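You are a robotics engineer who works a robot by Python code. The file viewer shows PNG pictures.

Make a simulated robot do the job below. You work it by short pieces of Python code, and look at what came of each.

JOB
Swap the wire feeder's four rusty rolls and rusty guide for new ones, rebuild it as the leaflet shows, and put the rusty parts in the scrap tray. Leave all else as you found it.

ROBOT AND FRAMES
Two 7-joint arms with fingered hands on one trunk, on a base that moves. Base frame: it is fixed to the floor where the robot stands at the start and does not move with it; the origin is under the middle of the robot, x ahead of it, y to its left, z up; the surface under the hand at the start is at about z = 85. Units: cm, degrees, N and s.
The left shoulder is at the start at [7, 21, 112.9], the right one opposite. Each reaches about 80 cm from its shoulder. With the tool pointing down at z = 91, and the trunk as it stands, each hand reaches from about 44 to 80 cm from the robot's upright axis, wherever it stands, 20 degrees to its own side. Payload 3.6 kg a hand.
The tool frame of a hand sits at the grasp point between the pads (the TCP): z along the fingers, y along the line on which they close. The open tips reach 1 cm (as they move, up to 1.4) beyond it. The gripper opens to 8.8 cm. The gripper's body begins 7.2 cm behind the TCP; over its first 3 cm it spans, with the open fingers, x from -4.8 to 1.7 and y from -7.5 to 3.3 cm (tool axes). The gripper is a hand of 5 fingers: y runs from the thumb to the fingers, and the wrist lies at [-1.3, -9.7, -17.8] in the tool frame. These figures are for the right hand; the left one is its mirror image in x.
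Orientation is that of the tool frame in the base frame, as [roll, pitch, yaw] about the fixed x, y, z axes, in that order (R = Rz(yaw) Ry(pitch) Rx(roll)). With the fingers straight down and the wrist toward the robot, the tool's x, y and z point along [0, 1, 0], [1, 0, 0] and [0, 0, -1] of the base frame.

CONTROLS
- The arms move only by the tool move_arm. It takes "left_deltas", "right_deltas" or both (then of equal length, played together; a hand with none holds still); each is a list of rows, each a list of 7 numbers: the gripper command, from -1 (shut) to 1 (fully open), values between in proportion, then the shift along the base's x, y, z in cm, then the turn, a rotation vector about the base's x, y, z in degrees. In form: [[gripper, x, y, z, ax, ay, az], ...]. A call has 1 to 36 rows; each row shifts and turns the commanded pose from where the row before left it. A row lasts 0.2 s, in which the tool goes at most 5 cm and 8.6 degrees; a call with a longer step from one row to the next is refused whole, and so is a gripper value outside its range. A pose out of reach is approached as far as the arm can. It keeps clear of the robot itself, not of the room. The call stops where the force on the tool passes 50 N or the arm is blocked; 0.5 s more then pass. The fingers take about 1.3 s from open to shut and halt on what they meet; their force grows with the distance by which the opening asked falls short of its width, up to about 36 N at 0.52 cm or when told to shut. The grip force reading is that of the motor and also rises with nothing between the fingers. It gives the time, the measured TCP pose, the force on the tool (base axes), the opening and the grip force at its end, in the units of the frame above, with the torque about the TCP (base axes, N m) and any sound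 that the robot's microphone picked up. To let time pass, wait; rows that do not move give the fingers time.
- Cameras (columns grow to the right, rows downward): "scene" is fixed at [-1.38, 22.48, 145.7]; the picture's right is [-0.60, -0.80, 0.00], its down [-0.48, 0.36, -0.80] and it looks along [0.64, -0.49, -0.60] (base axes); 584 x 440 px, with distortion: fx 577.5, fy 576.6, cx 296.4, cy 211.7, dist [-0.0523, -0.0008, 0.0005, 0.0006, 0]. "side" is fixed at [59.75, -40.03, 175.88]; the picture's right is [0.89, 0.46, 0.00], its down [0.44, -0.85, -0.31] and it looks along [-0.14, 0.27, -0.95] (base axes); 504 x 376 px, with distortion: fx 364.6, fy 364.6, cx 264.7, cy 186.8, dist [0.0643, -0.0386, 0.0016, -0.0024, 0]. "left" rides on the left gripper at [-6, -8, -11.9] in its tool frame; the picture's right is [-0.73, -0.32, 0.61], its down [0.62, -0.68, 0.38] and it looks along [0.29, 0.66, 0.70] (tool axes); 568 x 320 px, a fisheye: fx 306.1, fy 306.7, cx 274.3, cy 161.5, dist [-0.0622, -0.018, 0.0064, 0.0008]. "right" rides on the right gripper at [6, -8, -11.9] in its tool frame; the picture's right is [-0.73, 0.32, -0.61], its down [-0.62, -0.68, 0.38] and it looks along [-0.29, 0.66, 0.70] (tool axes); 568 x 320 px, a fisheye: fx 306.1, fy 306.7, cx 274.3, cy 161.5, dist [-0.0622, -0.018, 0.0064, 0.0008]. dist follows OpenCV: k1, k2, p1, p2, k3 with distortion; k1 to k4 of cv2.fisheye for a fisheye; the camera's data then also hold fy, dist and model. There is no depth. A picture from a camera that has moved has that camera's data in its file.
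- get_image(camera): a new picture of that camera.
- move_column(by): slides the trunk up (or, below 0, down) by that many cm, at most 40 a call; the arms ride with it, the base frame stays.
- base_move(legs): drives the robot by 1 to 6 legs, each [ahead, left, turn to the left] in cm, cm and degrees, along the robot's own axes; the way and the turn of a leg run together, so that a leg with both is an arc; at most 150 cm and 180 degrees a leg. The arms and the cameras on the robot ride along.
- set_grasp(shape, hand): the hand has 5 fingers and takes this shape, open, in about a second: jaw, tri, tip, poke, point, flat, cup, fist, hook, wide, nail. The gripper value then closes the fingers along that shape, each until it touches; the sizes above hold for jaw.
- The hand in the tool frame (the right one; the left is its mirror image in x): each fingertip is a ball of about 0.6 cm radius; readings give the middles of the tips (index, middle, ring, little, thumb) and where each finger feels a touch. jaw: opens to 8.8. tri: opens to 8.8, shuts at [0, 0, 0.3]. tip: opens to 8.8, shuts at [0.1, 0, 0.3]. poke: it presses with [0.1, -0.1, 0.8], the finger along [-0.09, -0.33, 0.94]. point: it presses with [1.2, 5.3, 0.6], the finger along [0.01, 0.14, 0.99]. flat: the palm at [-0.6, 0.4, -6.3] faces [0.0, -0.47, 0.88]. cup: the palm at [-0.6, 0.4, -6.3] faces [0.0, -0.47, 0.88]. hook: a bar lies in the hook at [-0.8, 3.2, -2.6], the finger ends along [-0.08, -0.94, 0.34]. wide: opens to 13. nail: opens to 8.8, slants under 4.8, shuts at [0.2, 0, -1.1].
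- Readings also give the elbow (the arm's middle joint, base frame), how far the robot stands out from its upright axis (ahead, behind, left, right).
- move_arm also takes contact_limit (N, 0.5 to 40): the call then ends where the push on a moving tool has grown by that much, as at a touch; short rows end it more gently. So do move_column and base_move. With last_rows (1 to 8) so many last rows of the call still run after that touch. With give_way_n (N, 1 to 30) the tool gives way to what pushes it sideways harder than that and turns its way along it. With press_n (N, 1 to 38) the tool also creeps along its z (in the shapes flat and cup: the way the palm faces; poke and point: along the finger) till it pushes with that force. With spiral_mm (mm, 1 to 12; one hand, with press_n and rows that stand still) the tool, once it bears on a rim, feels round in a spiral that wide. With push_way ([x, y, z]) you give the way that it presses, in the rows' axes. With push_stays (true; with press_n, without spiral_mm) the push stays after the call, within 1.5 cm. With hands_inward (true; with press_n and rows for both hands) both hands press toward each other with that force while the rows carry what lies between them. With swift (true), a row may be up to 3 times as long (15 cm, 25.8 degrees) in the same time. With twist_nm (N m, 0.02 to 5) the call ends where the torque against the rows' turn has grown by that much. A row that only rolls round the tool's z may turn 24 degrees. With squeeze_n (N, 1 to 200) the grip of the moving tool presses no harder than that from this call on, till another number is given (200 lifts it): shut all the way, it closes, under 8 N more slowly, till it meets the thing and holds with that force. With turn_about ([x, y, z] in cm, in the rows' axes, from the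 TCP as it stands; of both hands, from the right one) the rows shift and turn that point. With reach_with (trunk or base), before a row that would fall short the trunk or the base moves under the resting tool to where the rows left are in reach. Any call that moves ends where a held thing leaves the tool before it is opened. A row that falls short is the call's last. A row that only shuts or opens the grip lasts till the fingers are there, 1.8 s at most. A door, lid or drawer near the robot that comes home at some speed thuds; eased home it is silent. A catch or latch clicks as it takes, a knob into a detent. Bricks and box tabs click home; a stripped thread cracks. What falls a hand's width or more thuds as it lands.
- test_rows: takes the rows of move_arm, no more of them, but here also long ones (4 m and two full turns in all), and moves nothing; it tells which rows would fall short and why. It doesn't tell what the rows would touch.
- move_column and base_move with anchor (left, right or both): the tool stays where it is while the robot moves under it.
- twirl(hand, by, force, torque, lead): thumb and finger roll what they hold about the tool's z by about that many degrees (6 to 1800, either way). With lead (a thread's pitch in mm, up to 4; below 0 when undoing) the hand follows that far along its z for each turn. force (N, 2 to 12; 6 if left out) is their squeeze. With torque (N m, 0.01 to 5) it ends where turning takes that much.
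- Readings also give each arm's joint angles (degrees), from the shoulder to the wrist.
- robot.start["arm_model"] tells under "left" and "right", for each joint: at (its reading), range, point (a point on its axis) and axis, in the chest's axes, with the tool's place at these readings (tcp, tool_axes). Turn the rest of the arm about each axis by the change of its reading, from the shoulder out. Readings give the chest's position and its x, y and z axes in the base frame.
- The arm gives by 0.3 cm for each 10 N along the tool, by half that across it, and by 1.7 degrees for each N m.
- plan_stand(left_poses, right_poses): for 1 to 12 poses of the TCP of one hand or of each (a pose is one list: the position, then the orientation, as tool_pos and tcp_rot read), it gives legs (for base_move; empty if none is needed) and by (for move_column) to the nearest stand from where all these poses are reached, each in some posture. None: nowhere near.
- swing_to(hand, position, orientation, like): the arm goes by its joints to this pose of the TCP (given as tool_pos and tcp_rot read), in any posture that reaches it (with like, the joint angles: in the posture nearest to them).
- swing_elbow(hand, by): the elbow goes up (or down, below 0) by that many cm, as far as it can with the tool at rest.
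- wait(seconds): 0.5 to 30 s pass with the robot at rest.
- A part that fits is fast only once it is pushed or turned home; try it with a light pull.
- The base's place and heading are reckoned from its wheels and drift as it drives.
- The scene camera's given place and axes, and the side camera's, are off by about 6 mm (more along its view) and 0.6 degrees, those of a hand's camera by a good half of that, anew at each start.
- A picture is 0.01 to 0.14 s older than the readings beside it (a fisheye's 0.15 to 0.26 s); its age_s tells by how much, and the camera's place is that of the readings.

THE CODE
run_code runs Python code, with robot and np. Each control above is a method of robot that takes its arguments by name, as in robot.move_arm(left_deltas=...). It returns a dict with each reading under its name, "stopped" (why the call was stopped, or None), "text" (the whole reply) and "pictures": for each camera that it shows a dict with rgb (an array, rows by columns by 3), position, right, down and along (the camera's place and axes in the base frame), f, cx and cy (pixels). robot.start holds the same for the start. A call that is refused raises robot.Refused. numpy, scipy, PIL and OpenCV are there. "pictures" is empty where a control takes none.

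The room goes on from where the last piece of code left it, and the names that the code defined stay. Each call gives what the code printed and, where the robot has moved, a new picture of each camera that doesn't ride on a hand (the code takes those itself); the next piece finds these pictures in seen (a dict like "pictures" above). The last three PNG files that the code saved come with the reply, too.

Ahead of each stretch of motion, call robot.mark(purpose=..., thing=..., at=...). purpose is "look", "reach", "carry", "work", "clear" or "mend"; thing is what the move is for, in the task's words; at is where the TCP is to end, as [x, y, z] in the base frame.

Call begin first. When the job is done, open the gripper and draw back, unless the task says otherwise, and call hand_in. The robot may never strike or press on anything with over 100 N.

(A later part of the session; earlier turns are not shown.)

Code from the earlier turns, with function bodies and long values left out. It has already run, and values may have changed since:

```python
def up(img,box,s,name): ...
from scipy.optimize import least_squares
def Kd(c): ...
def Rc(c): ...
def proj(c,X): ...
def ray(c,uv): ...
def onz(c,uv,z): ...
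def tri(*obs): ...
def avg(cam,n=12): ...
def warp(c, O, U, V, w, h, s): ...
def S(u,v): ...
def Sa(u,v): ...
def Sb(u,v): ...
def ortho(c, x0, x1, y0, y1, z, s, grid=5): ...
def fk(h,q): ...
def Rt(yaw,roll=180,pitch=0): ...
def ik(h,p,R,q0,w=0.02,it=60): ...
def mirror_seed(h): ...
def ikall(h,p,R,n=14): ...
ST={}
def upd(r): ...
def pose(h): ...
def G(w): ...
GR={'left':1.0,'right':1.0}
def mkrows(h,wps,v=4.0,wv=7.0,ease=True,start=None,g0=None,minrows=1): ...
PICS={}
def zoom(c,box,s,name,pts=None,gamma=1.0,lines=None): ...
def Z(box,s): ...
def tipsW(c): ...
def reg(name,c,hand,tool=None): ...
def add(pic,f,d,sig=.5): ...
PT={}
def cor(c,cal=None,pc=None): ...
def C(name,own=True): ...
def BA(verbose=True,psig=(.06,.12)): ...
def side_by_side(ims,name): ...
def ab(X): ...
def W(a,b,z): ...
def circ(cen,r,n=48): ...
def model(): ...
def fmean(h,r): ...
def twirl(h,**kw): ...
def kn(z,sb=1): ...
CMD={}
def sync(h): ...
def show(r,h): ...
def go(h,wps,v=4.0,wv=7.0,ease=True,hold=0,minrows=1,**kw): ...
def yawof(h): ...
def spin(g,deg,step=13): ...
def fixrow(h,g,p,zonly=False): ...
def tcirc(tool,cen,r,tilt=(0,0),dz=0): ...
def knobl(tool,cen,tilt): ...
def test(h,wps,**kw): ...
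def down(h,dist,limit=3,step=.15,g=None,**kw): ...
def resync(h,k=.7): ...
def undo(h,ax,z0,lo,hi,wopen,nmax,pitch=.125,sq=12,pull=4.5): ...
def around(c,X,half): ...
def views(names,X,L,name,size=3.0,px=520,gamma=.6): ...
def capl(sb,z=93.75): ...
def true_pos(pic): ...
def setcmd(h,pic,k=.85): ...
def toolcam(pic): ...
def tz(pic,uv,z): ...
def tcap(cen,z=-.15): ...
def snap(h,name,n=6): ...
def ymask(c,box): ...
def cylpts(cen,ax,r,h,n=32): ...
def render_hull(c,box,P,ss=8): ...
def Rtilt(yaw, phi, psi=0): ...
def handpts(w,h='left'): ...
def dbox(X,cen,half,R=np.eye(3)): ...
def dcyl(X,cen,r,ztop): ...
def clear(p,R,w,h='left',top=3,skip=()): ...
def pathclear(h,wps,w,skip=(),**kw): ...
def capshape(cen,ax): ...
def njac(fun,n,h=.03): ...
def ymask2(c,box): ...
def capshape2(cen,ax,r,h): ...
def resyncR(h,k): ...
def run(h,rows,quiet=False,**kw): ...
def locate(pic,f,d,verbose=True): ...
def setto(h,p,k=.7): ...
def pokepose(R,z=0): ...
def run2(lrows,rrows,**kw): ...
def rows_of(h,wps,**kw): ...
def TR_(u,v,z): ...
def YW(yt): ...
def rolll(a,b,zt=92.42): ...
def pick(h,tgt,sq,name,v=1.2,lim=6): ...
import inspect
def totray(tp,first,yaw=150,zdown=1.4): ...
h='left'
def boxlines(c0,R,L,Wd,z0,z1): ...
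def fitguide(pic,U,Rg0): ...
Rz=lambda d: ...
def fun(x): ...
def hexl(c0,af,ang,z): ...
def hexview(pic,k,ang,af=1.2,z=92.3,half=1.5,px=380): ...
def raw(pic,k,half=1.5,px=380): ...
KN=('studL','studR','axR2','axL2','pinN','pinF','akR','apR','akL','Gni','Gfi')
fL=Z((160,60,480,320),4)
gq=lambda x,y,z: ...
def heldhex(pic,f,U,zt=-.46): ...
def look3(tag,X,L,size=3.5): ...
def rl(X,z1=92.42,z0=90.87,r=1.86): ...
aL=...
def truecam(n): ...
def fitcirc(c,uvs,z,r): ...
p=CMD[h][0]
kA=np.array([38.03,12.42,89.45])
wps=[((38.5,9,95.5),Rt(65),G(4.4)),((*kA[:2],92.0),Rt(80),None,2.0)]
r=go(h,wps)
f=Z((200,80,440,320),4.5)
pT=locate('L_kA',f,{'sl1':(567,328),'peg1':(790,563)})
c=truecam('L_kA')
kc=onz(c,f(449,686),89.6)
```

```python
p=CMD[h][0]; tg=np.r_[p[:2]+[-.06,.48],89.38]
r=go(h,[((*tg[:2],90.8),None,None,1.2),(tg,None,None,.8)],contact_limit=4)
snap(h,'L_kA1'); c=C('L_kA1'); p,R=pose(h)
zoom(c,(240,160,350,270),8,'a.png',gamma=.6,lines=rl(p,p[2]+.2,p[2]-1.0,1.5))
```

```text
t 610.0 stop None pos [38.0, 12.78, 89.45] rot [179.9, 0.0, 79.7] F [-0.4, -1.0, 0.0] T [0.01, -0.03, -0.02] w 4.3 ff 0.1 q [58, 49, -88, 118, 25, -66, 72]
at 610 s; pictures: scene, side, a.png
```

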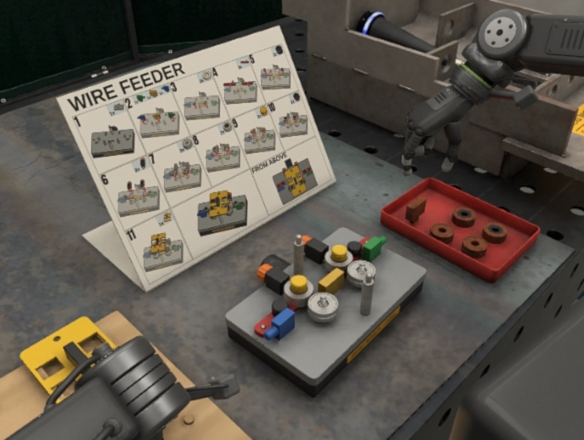

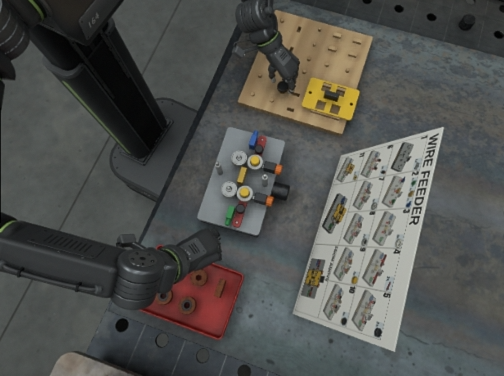

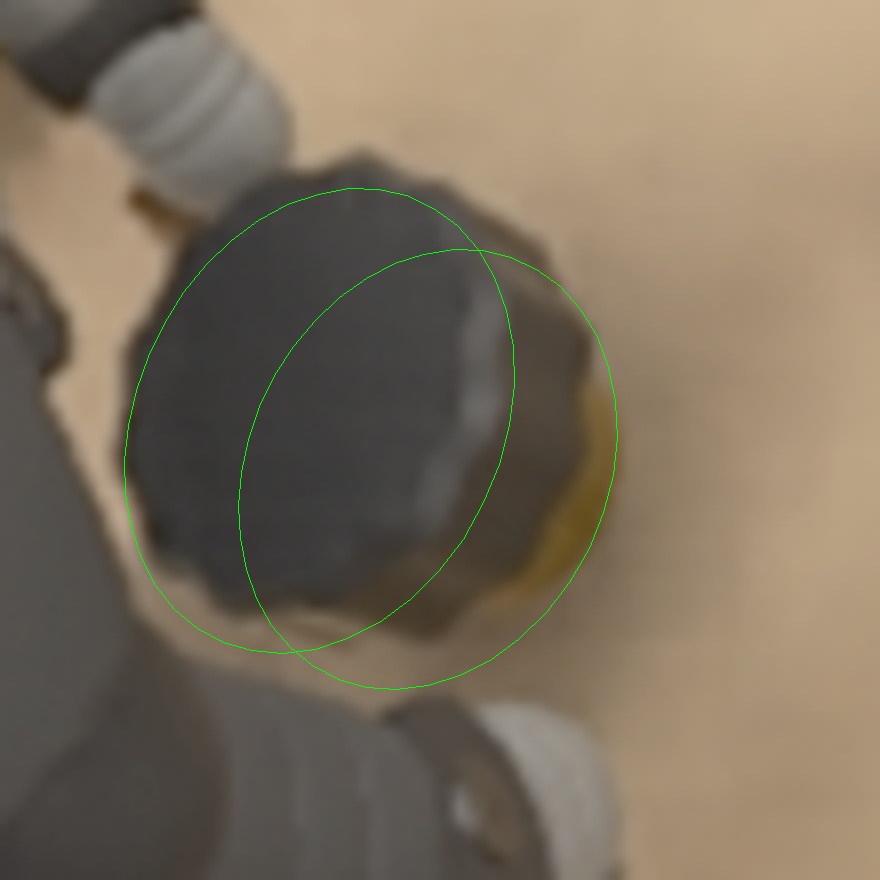

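```python
f=Z((240,160,350,270),8); d=onz(c,f(308,385),p[2]+.2)-p; print(d.round(2),(R.T@d).round(2))
r=run(h,[[G(3.7),d[0]*.85,d[1]*.85,0,0,0,0],[-1,0,0,0,0,0,0]],squeeze_n=10); print(r['left_fingertips'],r.get('left_touch'))
snap(h,'L_kA2')
r=run(h,[[-1,0,0,x,0,0,0] for x in (.3,.6,.8)]); print(r['left_fingertips'],r.get('left_touch'))
snap(h,'L_kA3')
side_by_side([zoom(C(n),(240,160,350,270),6.5,None,gamma=.6) for n in ('L_kA2','L_kA3')],'a.png')
```

```text
[ 0.18 -0.11  0.2 ] [-0.08  0.2  -0.2 ]
t 611.8 stop None pos [38.09, 12.72, 89.41] rot [179.9, -0.1, 79.8] F [-0.2, -0.7, 0.7] T [0.01, 0.0, 0.0] w 2.61 ff 4.4 q [58, 48, -87, 118, 26, -66, 72]
[[-0.06, 1.96, 0.37], [0.64, -0.25, -4.65], [2.13, -0.68, -5.09], [2.97, -0.67, -5.59], [-0.06, -2.09, 0.2]] [[0.05, 1.5, 0.35], None, None, None, [0.11, -1.45, 0.26]]
t 613.0 stop None pos [38.12, 12.72, 91.13] rot [179.9, -0.1, 79.8] F [-0.4, -0.8, -0.5] T [-0.03, 0.03, -0.03] w 2.63 ff 4.4 q [59, 49, -86, 120, 28, -68, 71]
[[0.01, 1.88, 0.43], [0.75, -0.21, -4.68], [2.06, -0.53, -5.3], [3.13, -0.61, -5.72], [0.01, -1.92, 0.27]] [[0.11, 1.57, 0.45], None, None, None, [0.25, -1.5, 0.28]]
at 613 s; pictures: scene, side, a.png
```

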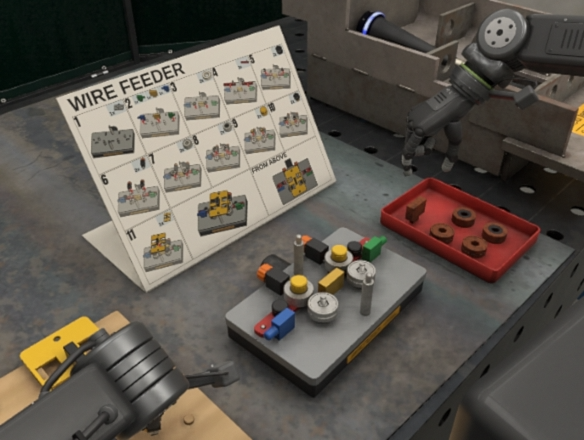

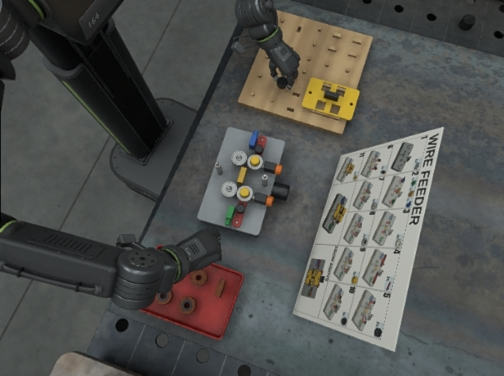

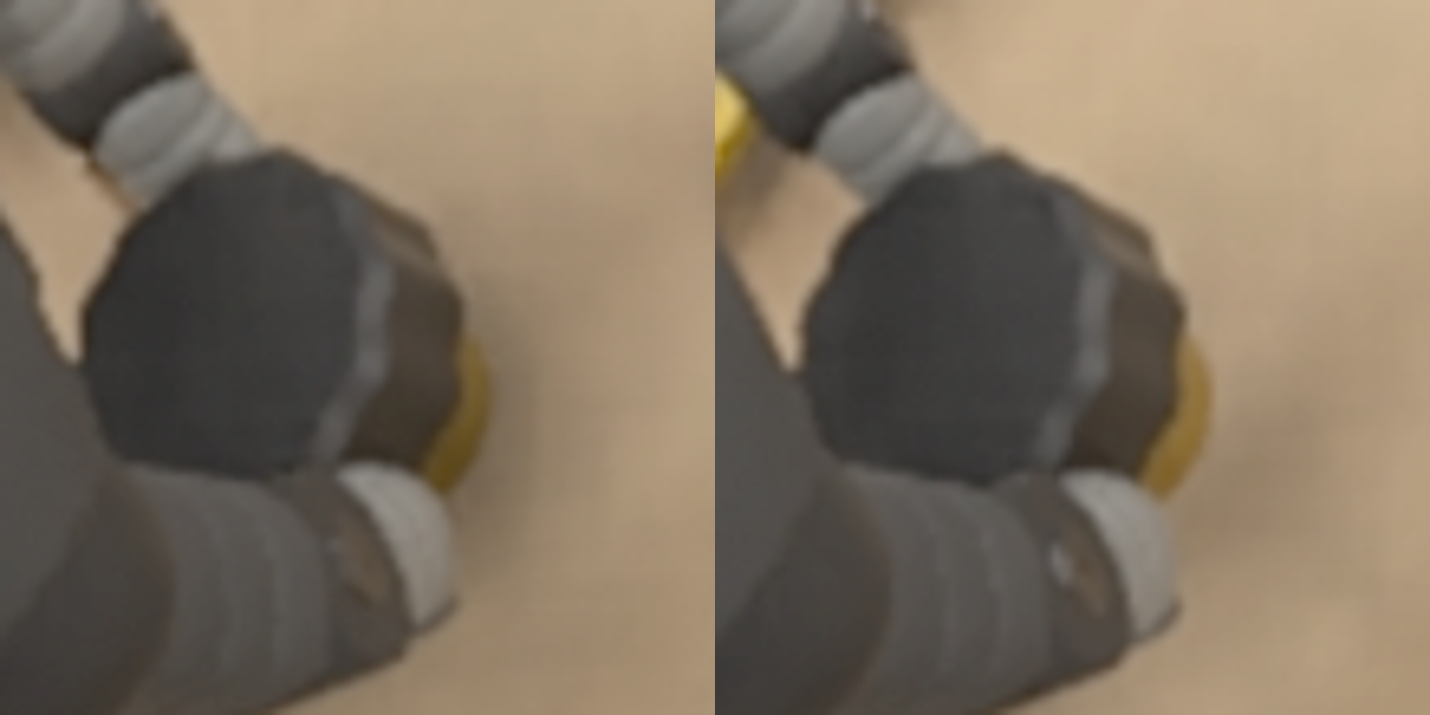

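```python
sR=PT['studR']; robot.mark(purpose='carry',thing='knob',at=np.r_[sR[:2],95.2].round(1).tolist())
wps=[((38.4,10,95.5),None),((39.2,-2,98.4),None),(W(-1.0,-1,98.6),Rt(81)),(np.r_[sR[:2]+[.1,.5],97.8],Rt(81),None,2.0),(np.r_[sR[:2]+[0,0],96.3],None,None,.9)]
test(h,wps)
r=go(h,wps); print(r.get('left_touch'))
snap(h,'L_kAd'); snap('right','R_kAd'); snap('scene','sc_kAd'); snap('side','sd_kAd')
zoom(C('L_kAd'),(160,60,480,320),4,'a.png',gamma=.7,pts=[PT[k] for k in KN])
zoom(C('sc_kAd'),(325,220,395,290),14,'c.png',gamma=.7,pts=[PT[k] for k in KN])
zoom(C('R_kAd'),(140,20,250,130),9,'b.png',gamma=.7,pts=[PT[k] for k in KN])
```

```text
every row is in reach
t 616.2 stop None pos [40.19, -20.48, 96.24] rot [-180.0, 0.0, 80.9] F [-0.8, 0.1, 0.0] T [-0.02, 0.0, 0.0] w 2.56 ff 4.5 q [80, -14, -99, 72, 44, -76, 86]
[[0.11, 1.64, 0.28], None, None, None, [0.1, -1.56, 0.3]]
at 616 s; pictures: scene, side, a.png, c.png, b.png
```

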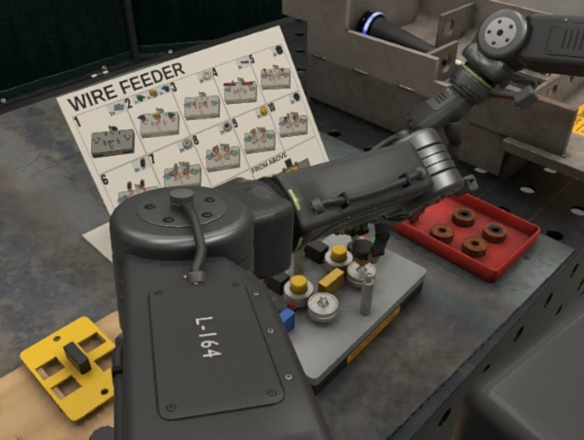

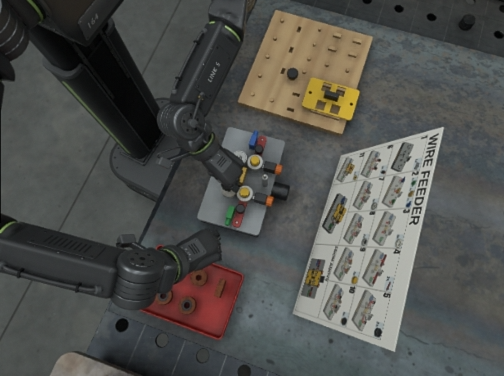

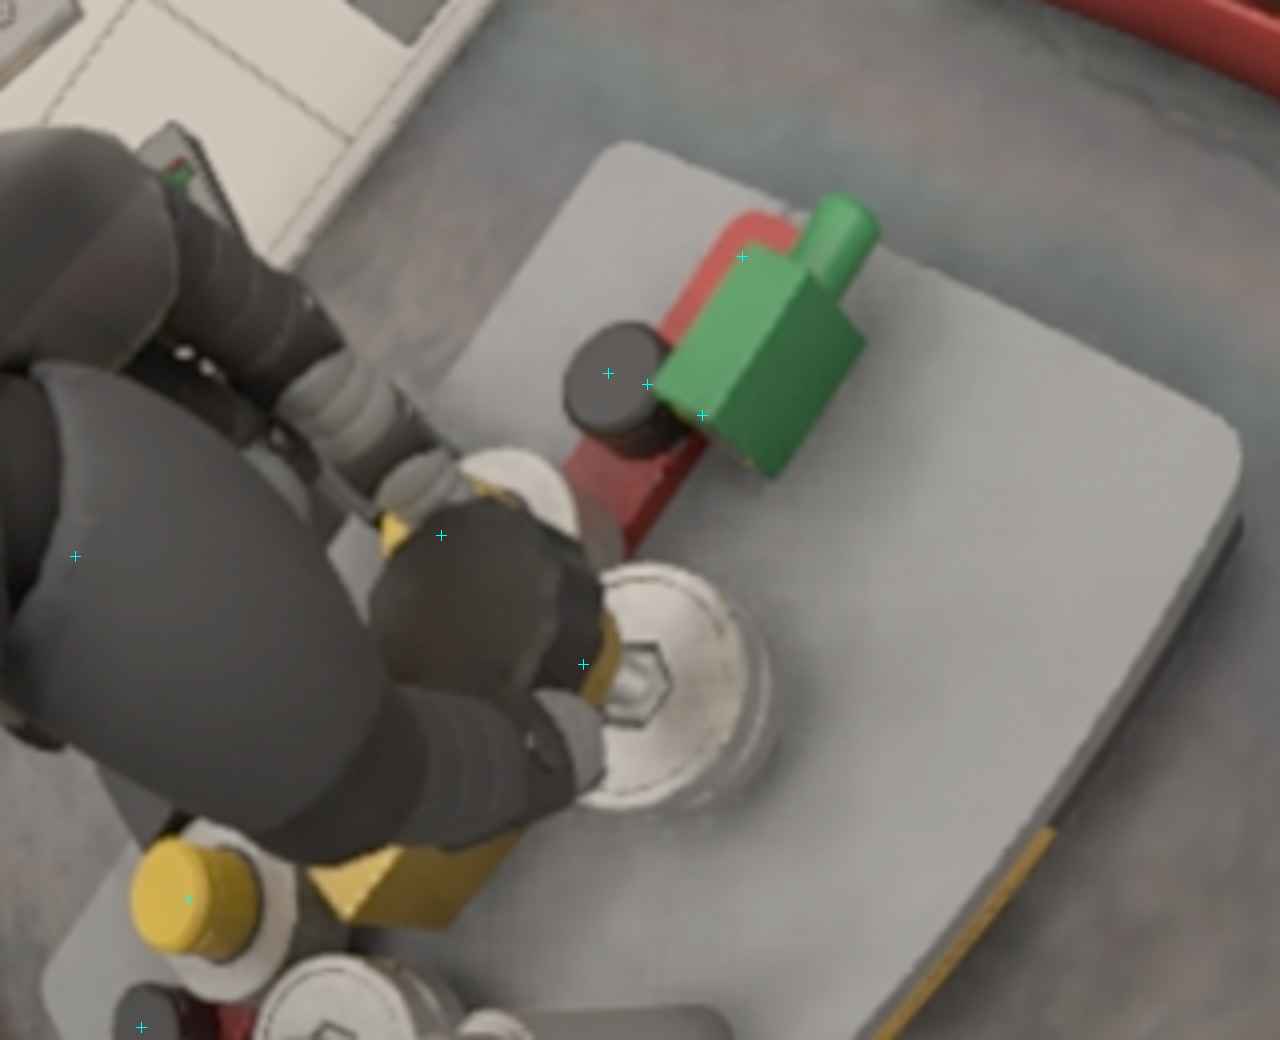

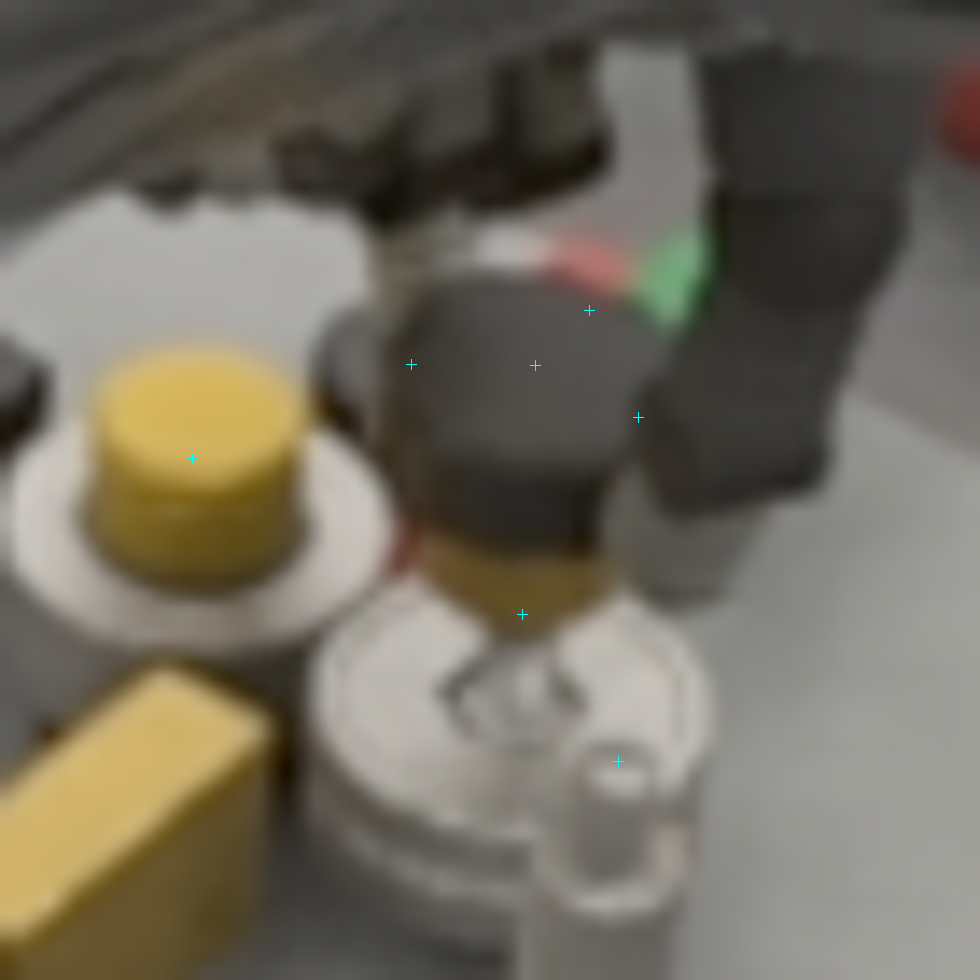

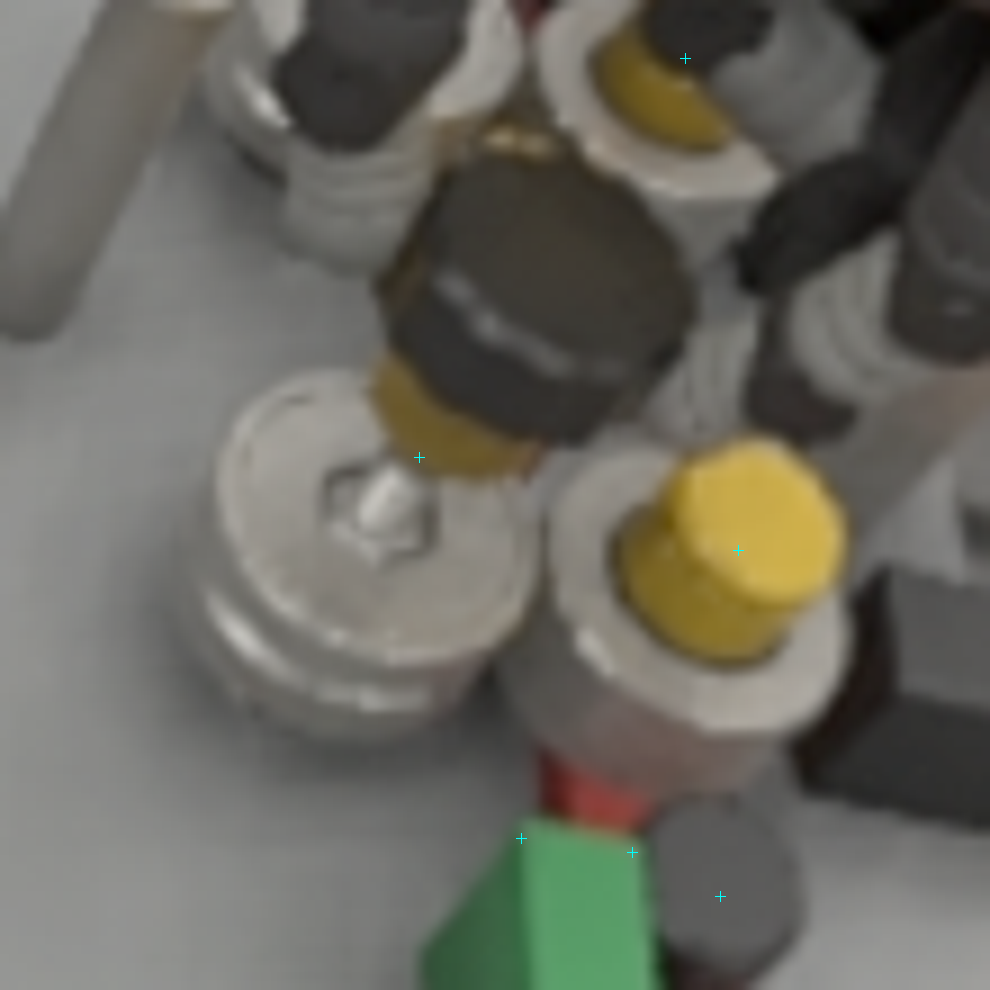

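```python
def RC(n):
    c=dict(C('R_c1d')); c['rgb']=PICS[n]['rgb']; return c
pT=locate('L_kAd',fL,{'Gni':(703,419),'Gfi':(652,386),'akR':(614,376),'yL':(168,897),(*sR[:2],92.42):(632,684)})
fR2=Z((140,20,250,130),9); fS2=Z((325,220,395,290),14)
def fitknob(obs,x0):
    def fun(x):
        ax=np.array([x[3],x[4],1]); ax/=np.linalg.norm(ax); o=[]
        for c,f,top,arc in obs:
            o.append((proj(c,x[:3]+ax*2.4)[0]-f(*top))/.7)
            for u in arc:
                P=onz(c,f(*u),x[2]); o.append([(np.linalg.norm(P[:2]-x[:2])-x[5])/.05])
        return np.r_[np.concatenate(o),x[3:5]/.06,(x[5]-1.0)/.15,(x[2]-x0[2])/.15]
    s=least_squares(fun,np.r_[x0,0,0,1.0]); print('hub',s.x[:3].round(2),'tilt',np.degrees(s.x[3:5]).round(1),'r',s.x[5].round(2),'res',s.fun.round(1)); return s.x
obs=[(truecam('L_kAd'),fL,(463,608),[(612,618),(620,650),(610,690)]),(RC('R_kAd'),fR2,(565,268),[(374,390),(400,445),(460,478),(515,473)]),(C('sc_kAd'),fS2,(528,370),[(450,608),(520,643),(590,615)])]
x=fitknob(obs,np.r_[sR[:2],pT[2]-2.27]); print(sR.round(2))
ims=[zoom(c,around(c,x[:3]+[0,0,.8],int(2.8*c['f']/np.linalg.norm(x[:3]-c['position']))),520/(2*int(2.8*c['f']/np.linalg.norm(x[:3]-c['position']))),None,gamma=.6,lines=rl(x,x[2],x[2],x[5])+rl(x[:2]+2.4*x[3:5],x[2]+2.4,x[2]+2.4,1.5)+rl(sR,92.42,92.42,1.88)) for c,_,_,_ in obs]
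side_by_side(ims,'b.png')
```

```text
located [ 40.22 -20.47  96.23] off [ 0.03  0.01 -0.01 -0.    0.   -0.05] res 0.54 cmd [ 40.17 -20.43  96.28]
hub [ 40.26 -20.34  94.04] tilt [ 1.4 -1.5] r 0.92 res [-0.8 -0.3  0.   0.1  0.7 -0.9  0.3 -0.7 -1.1 -0.5  1.1  0.4  0.6 -1.7
  2.  -0.1  0.4 -0.4 -0.5  0.6]
[ 40.16 -20.41  93.55]
at 616 s; pictures: b.png
```

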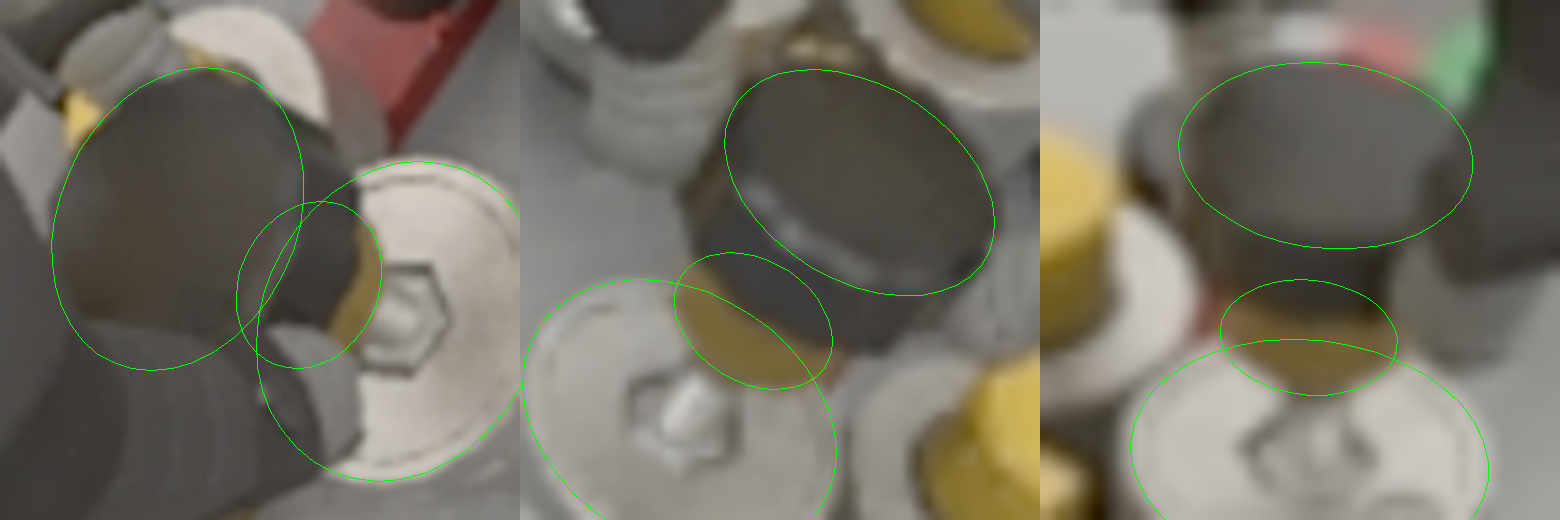

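```python
robot.mark(purpose='work',thing='knob',at=np.r_[sR[:2],94.7].round(1).tolist())
rows=[[-1,-.1,-.06,-.12,0,0,0]]+[[-1,0,0,-.12,0,0,0]]*11
r=run(h,rows,contact_limit=2.5); print(r.get('left_touch'))
look3('kAe',np.r_[sR[:2],94],[],size=2.8)
def v3(tag,X,L,size=2.8,name='b.png',gamma=.6):
    ims=[]
    for c in (C('L_'+tag),RC('R_'+tag),C('sc_'+tag)):
        hf=int(size*c['f']/np.linalg.norm(np.array(X)-c['position'])); ims.append(zoom(c,around(c,X,hf),520/(2*hf),None,gamma=gamma,lines=L))
    side_by_side(ims,name)
zt=pose(h)[0][2]+.2
v3('kAe',np.r_[sR[:2],94.2],rl(sR,zt,zt,1.5)+rl(sR,zt-2.4,zt-2.4,.92))
```

```text
t 618.9 stop stopped in row 11 (left hand): the force on the tool changed by as muc pos [40.0, -20.35, 95.0] rot [-180.0, 0.0, 80.9] F [-0.2, -0.9, -2.2] T [0.03, 0.0, 0.06] w 2.8 ff 4.9 q [76, -14, -97, 72, 40, -76, 85]
[[-0.04, 1.64, 0.29], None, None, None, [0.03, -1.51, 0.26]]
at 619 s; pictures: scene, side, b.png
```

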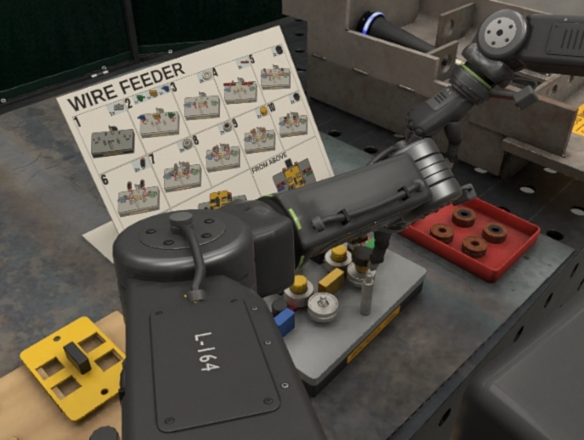

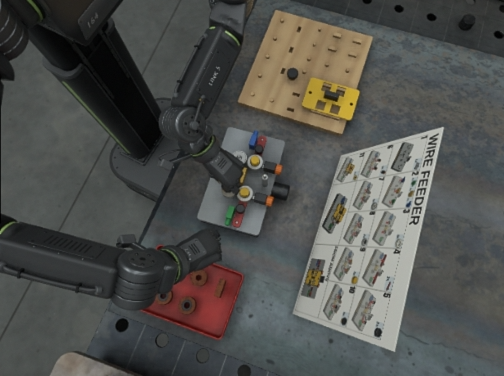

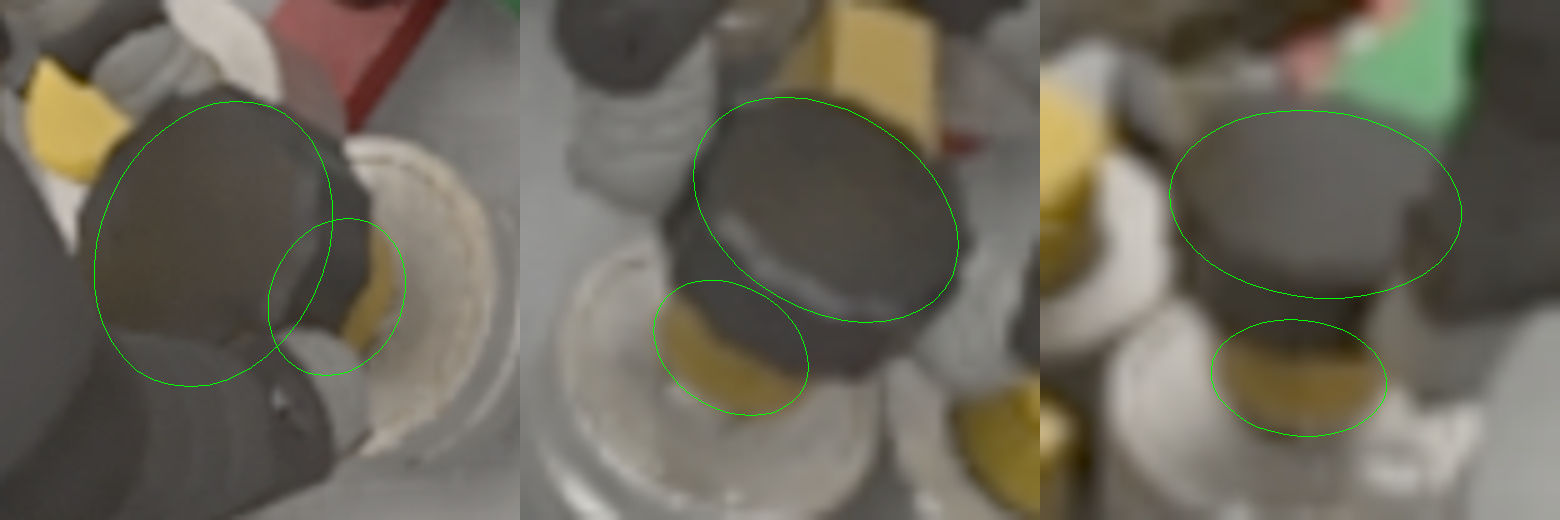

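```python
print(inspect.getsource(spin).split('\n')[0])
def screw(h,ax,z0,hi,lo,wopen,nmax,pitch=.125,sq=12,push=2.5,tw=.15,step=14):
    tot=0
    for i in range(nmax):
        if abs(yawof(h)-hi)>3:
            rows=[[G(wopen),0,0,0,0,0,0]] if GR[h]<-.9 else []
            sp=spin(G(wopen),hi-yawof(h),14); d=np.array([*ax,z0])-CMD[h][0]
            rows+=[[G(wopen),*d,0,0,0]]+sp
            r=run(h,rows,quiet=True)
            if r['stopped']: show(r,h); return None,z0,tot
        if GR[h]>-.9: r=run(h,[[-1,0,0,0,0,0,0]],squeeze_n=sq,quiet=True)
        za=pose(h)[0][2]; y0=ST[h+'_tcp_rot'][2]
        r=run(h,spin(-1,lo-hi,step),press_n=push,push_way=[0,0,-1],twist_nm=tw,quiet=True); zb=pose(h)[0][2]; dy=y0-r[h+'_tcp_rot'][2]; tot+=dy
        print(i,'t',r['clock'],'z0 %.2f z %.2f->%.2f'%(z0,za,zb),'turn %.0f'%dy,'xy',r[h+'_tool_pos'][:2],'F',r[h+'_wrist_force'],'T',r[h+'_wrist_torque'][2],'w',r[h+'_width'],r[h+'_finger_force'],r['stopped'],[l for l in r['text'].split('\n') if 'heard' in l])
        z0-=pitch*dy/360
        if r['stopped']: return True,z0,tot
        if np.hypot(*r[h+'_wrist_force'][:2])>10: return None,z0,tot
    return False,z0,tot
sync(h); TOT=0
res,z0,t=screw(h,(40.12,-20.44),95.1,81,-26,4.3,3); TOT+=t; print(res,z0,TOT)
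snap('left','L_kAf'); snap('right','R_kAf'); snap('scene','sc_kAf')
v3('kAf',np.r_[sR[:2],94.2],rl(sR,95.3,95.3,1.5)+rl(sR,92.9,92.9,.92))
```

```text
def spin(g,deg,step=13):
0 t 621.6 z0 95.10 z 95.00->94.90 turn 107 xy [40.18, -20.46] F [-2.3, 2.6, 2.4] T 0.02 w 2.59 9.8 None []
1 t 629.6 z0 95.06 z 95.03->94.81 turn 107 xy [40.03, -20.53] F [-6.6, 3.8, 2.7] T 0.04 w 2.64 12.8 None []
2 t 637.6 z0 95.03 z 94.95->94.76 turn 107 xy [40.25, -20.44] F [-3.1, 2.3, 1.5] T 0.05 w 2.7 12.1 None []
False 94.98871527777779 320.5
at 638 s; pictures: scene, side, b.png
```

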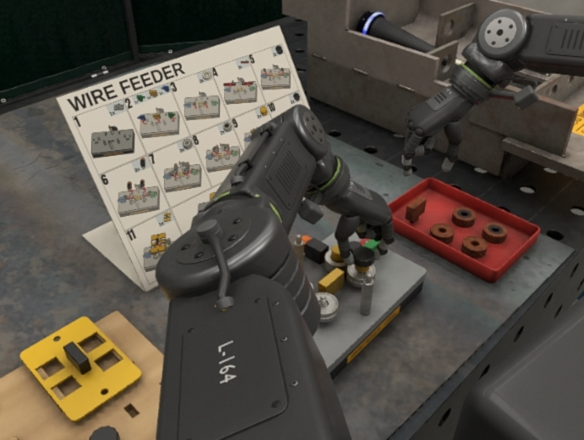

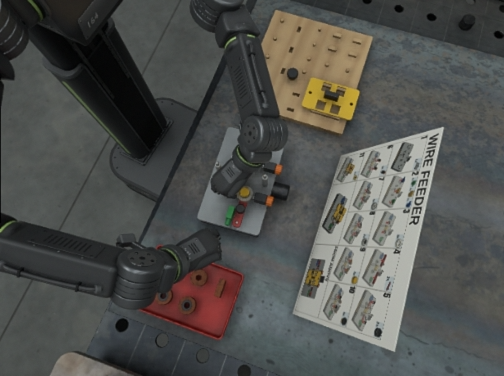

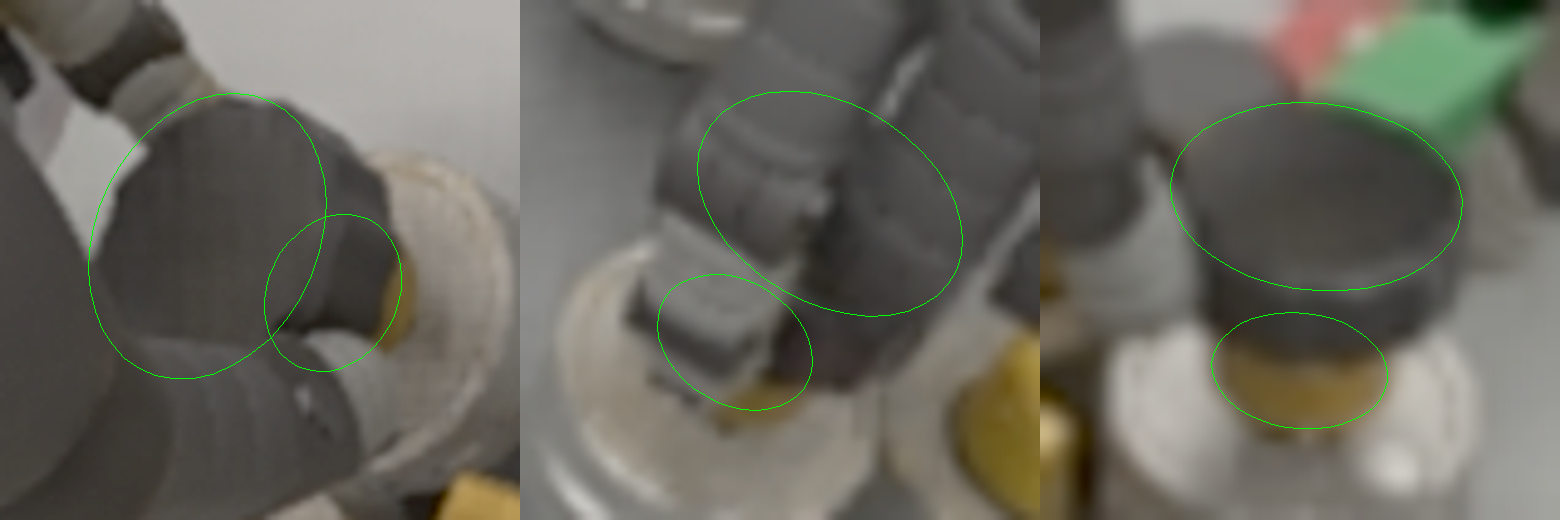

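```python
AXR=(40.05,-20.40)
res,z0,t=screw(h,AXR,z0,81,-26,4.3,7); TOT+=t; print(res,z0,TOT)
snap('left','L_kAg'); snap('right','R_kAg'); snap('scene','sc_kAg')
bs=(340,240,385,290)
side_by_side([zoom(C(n),bs,11,None,gamma=.6) for n in ('sc_kAf','sc_kAg','scene2')],'c.png')
```

```text
0 t 645.6 z0 94.99 z 95.05->94.79 turn 107 xy [40.31, -20.4] F [4.3, -0.5, 3.0] T 0.02 w 2.73 12.2 None []
1 t 653.5 z0 94.95 z 95.06->94.83 turn 107 xy [40.23, -20.46] F [-0.9, -0.4, 3.6] T 0.04 w 2.51 11.7 None []
2 t 661.5 z0 94.91 z 94.85->94.65 turn 107 xy [40.13, -20.45] F [-0.2, 0.8, 3.4] T 0.02 w 2.46 12.0 None []
3 t 669.8 z0 94.88 z 94.72->94.68 turn 107 xy [40.1, -20.55] F [-1.0, 0.1, 4.2] T 0.0 w 2.21 11.9 None []
4 t 677.8 z0 94.84 z 94.61->94.65 turn 107 xy [40.04, -20.37] F [0.4, 3.2, 2.3] T 0.01 w 2.37 12.0 None []
5 t 685.8 z0 94.80 z 94.62->94.46 turn 107 xy [40.12, -20.47] F [1.8, -0.5, 2.6] T 0.02 w 2.39 11.8 None []
6 t 694.1 z0 94.77 z 94.49->94.47 turn 107 xy [40.11, -20.5] F [-1.1, 2.1, 4.2] T 0.03 w 2.41 12.4 None []
False 94.72829861111111 1070.5
at 694 s; pictures: scene, side, c.png
```

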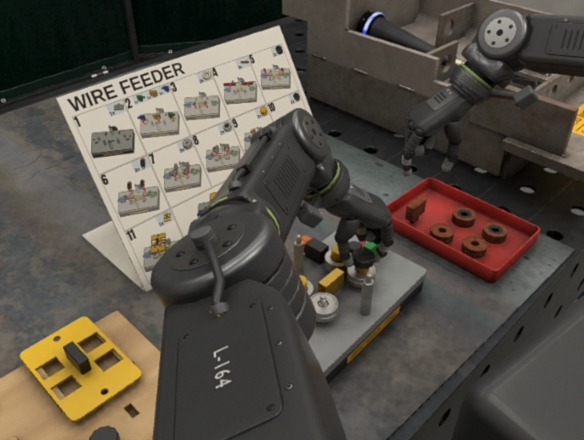

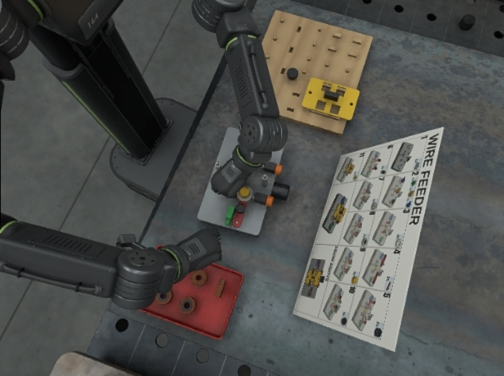

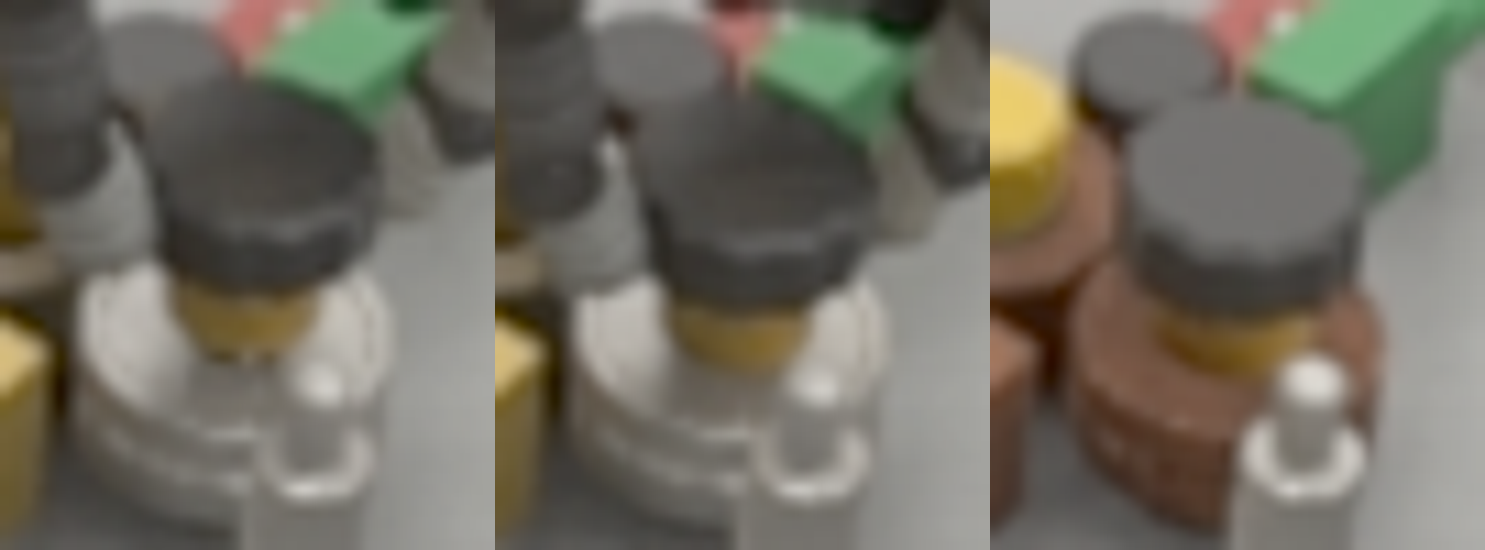

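```python
p,R=CMD[h]; CMD[h]=(np.r_[p[:2],94.55],R); z0=94.72
for i in range(7):
    res,z0,t=screw(h,AXR,z0,81,-26,4.3,1); TOT+=t
    p,R=CMD[h]; CMD[h]=(np.r_[p[:2],.5*(p[2]+pose(h)[0][2]-.1)],R)
    if res is not False: break
print(res,z0,TOT)
snap('left','L_kAh'); snap('right','R_kAh'); snap('scene','sc_kAh')
side_by_side([zoom(C(n),bs,11,None,gamma=.6) for n in ('sc_kAg','sc_kAh','scene2')],'c.png')
```

```text
0 t 702.1 z0 94.72 z 94.34->94.40 turn 107 xy [40.13, -20.49] F [0.4, 1.1, 3.1] T 0.06 w 2.32 12.3 None []
0 t 710.3 z0 94.68 z 94.58->94.48 turn 108 xy [40.16, -20.42] F [-0.5, 1.5, 3.1] T 0.0 w 2.43 11.8 None []
0 t 718.3 z0 94.65 z 94.57->94.55 turn 107 xy [40.16, -20.53] F [-2.7, 0.3, 3.0] T 0.02 w 2.48 12.1 None []
0 t 726.2 z0 94.61 z 94.46->94.31 turn 107 xy [40.2, -20.46] F [-2.7, 0.7, 3.3] T 0.04 w 2.59 12.1 None []
0 t 733.2 z0 94.57 z 94.48->94.37 turn 57 xy [40.04, -20.66] F [-3.4, -1.6, -0.4] T 0.13 w 2.71 11.9 stopped in row 6 (left hand): the torque grew by the amount asked; the commanded pose is now the measured one []
True 94.55107638888889 1557.0
at 733 s; pictures: scene, side, c.png
```

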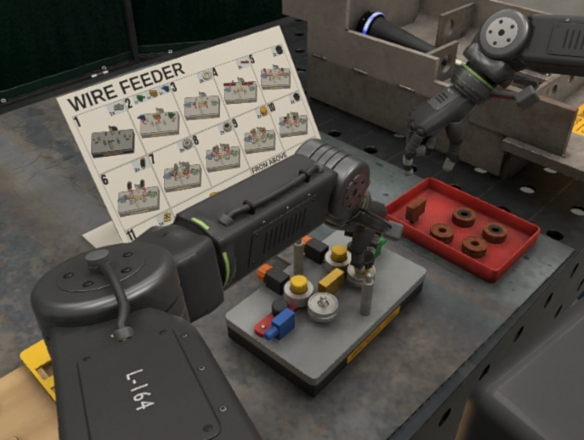

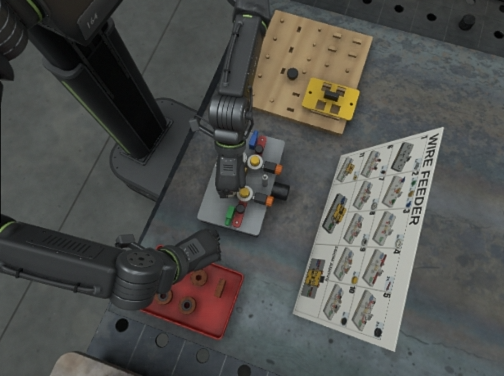

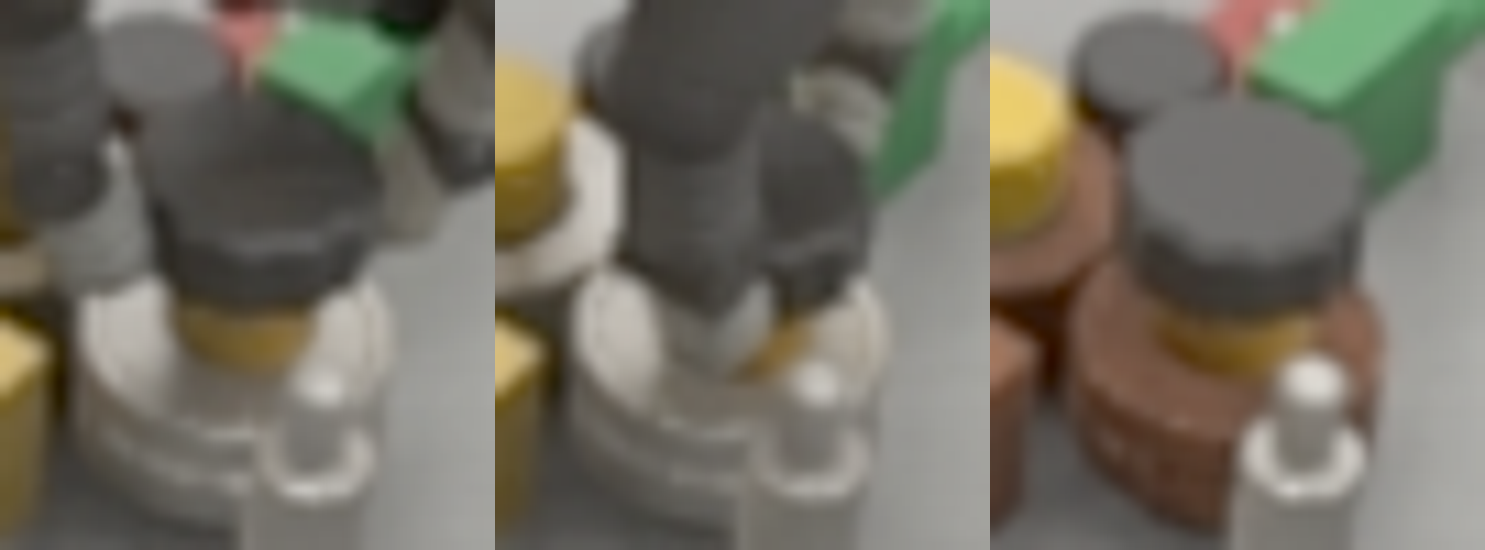

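```python
sync(h)
for i in range(3):
    r=run(h,[[-1,0,0,0,0,0,-3]]*3+[[-1,0,0,0,0,0,0]]*2,twist_nm=.2); print(r['left_fingertips'][0],r['left_fingertips'][4],r.get('left_touch'))
    snap('left','L_kAi%d'%i)
    if r['stopped'] or abs(r['left_wrist_torque'][2])>.27: break
side_by_side([zoom(C(n),(230,150,370,290),3.8,None,gamma=.6) for n in ['L_kAh']+['L_kAi%d'%j for j in range(i+1)]],'c.png')
```

```text
t 734.7 stop None pos [39.92, -20.48, 94.45] rot [-179.5, 0.2, 14.6] F [-6.31, -1.26, 0.08] T [0.03, 0.02, 0.16] w 2.35 ff 11.5 q [73, -4, -90, 66, 77, -48, -5]
[0.09, 1.71, 0.32] [-0.25, -1.87, 0.27] [[-0.01, 1.4, 0.31], None, None, None, [-0.21, -1.57, 0.18]]
t 736.2 stop None pos [39.96, -20.54, 94.34] rot [-179.8, 0.3, 6.0] F [-8.29, -0.42, 1.6] T [0.02, 0.03, 0.31] w 2.56 ff 12.1 q [71, -6, -87, 61, 84, -51, -22]
[0.09, 1.71, 0.32] [-0.5, -1.82, 0.17] [[0.04, 1.39, 0.36], None, None, None, [-0.36, -1.54, 0.21]]
at 736 s; pictures: scene, side, c.png
```

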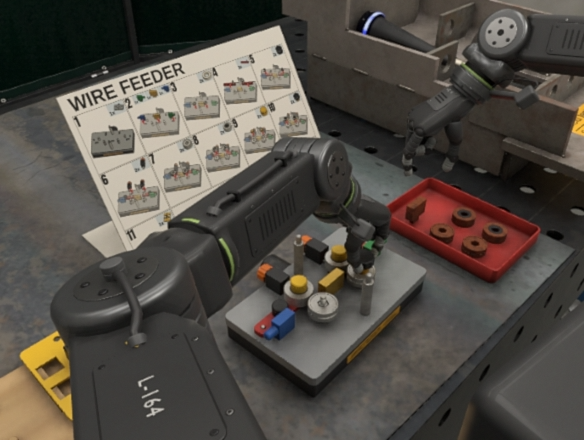

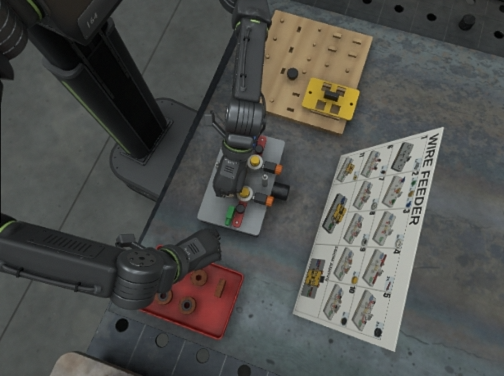

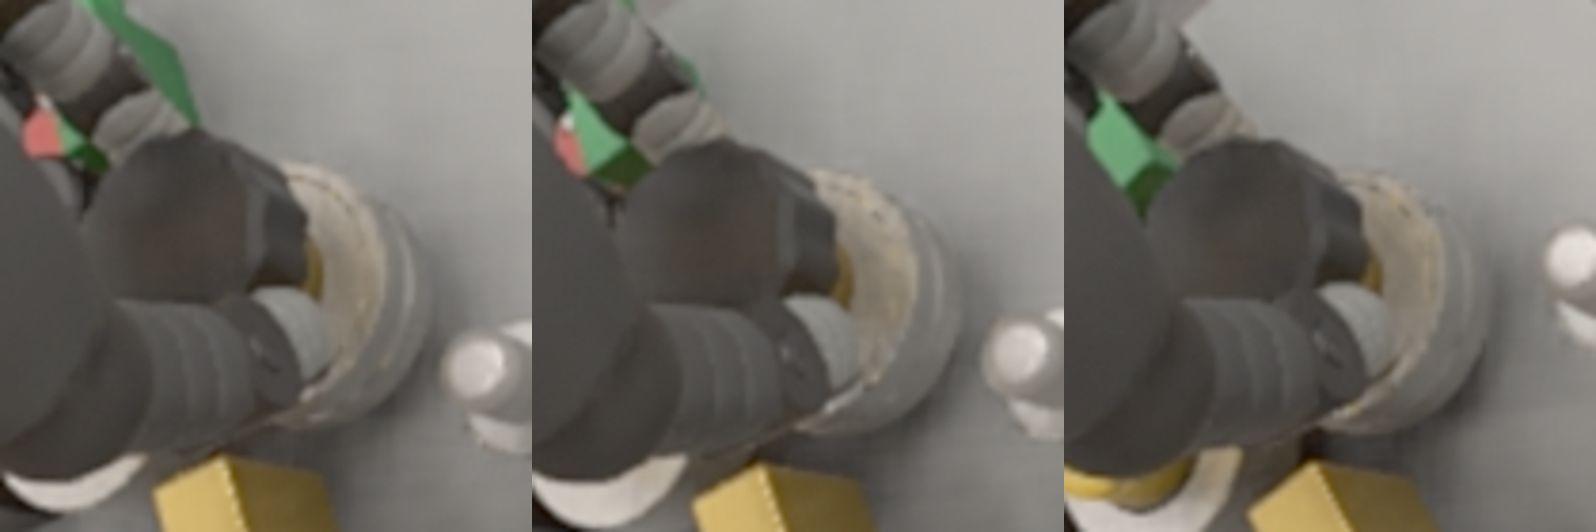

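```python
r=run(h,[[-1,-.1,0,.12,0,0,2],[-1,0,0,.08,0,0,0]]+[[-1,0,0,0,0,0,0]]*2)
robot.mark(purpose='clear',thing='knob',at=[40,-17,98.5])
run(h,[[G(4.3),0,0,0,0,0,0]],quiet=True)
sync(h); p=CMD[h][0]
kB=np.array([38.85,17.7,89.38]); robot.mark(purpose='reach',thing='knob',at=kB.tolist())
wps=[((p[0],p[1],96.8),Rt(10),G(4.3),1.8),((40.3,-16,98.6),Rt(20),None,3),((39.6,0,98.2),Rt(50),G(4.4)),((39,14.5,95),Rt(75)),((*kB[:2],91.4),Rt(80),None,2.0)]
test(h,wps)
r=go(h,wps)
snap(h,'L_kB'); snap('right','R_kB'); snap('scene','sc_kB'); snap('side','sd_kB')
side_by_side([zoom(C(n),bs,11,None,gamma=.6) for n in ('sc_kB','scene2')],'b.png')
c=C('L_kB'); p=pose(h)[0]; zoom(c,(250,170,360,280),8,'a.png',gamma=.6,lines=rl(p,89.6,88.4,1.5))
```

```text
t 737.2 stop None pos [39.94, -20.52, 94.39] rot [-179.5, -0.2, 8.1] F [-6.4, -1.92, -1.63] T [0.0, 0.0, 0.24] w 2.57 ff 11.9 q [72, -5, -88, 64, 82, -50, -17]
every row is in reach
t 743.7 stop None pos [38.83, 17.73, 91.64] rot [179.7, -0.1, 79.5] F [-0.6, -0.7, 0.6] T [0.0, -0.02, 0.02] w 4.38 ff 0.1 q [62, 58, -88, 120, 31, -60, 66]
at 744 s; pictures: scene, side, b.png, a.png
```

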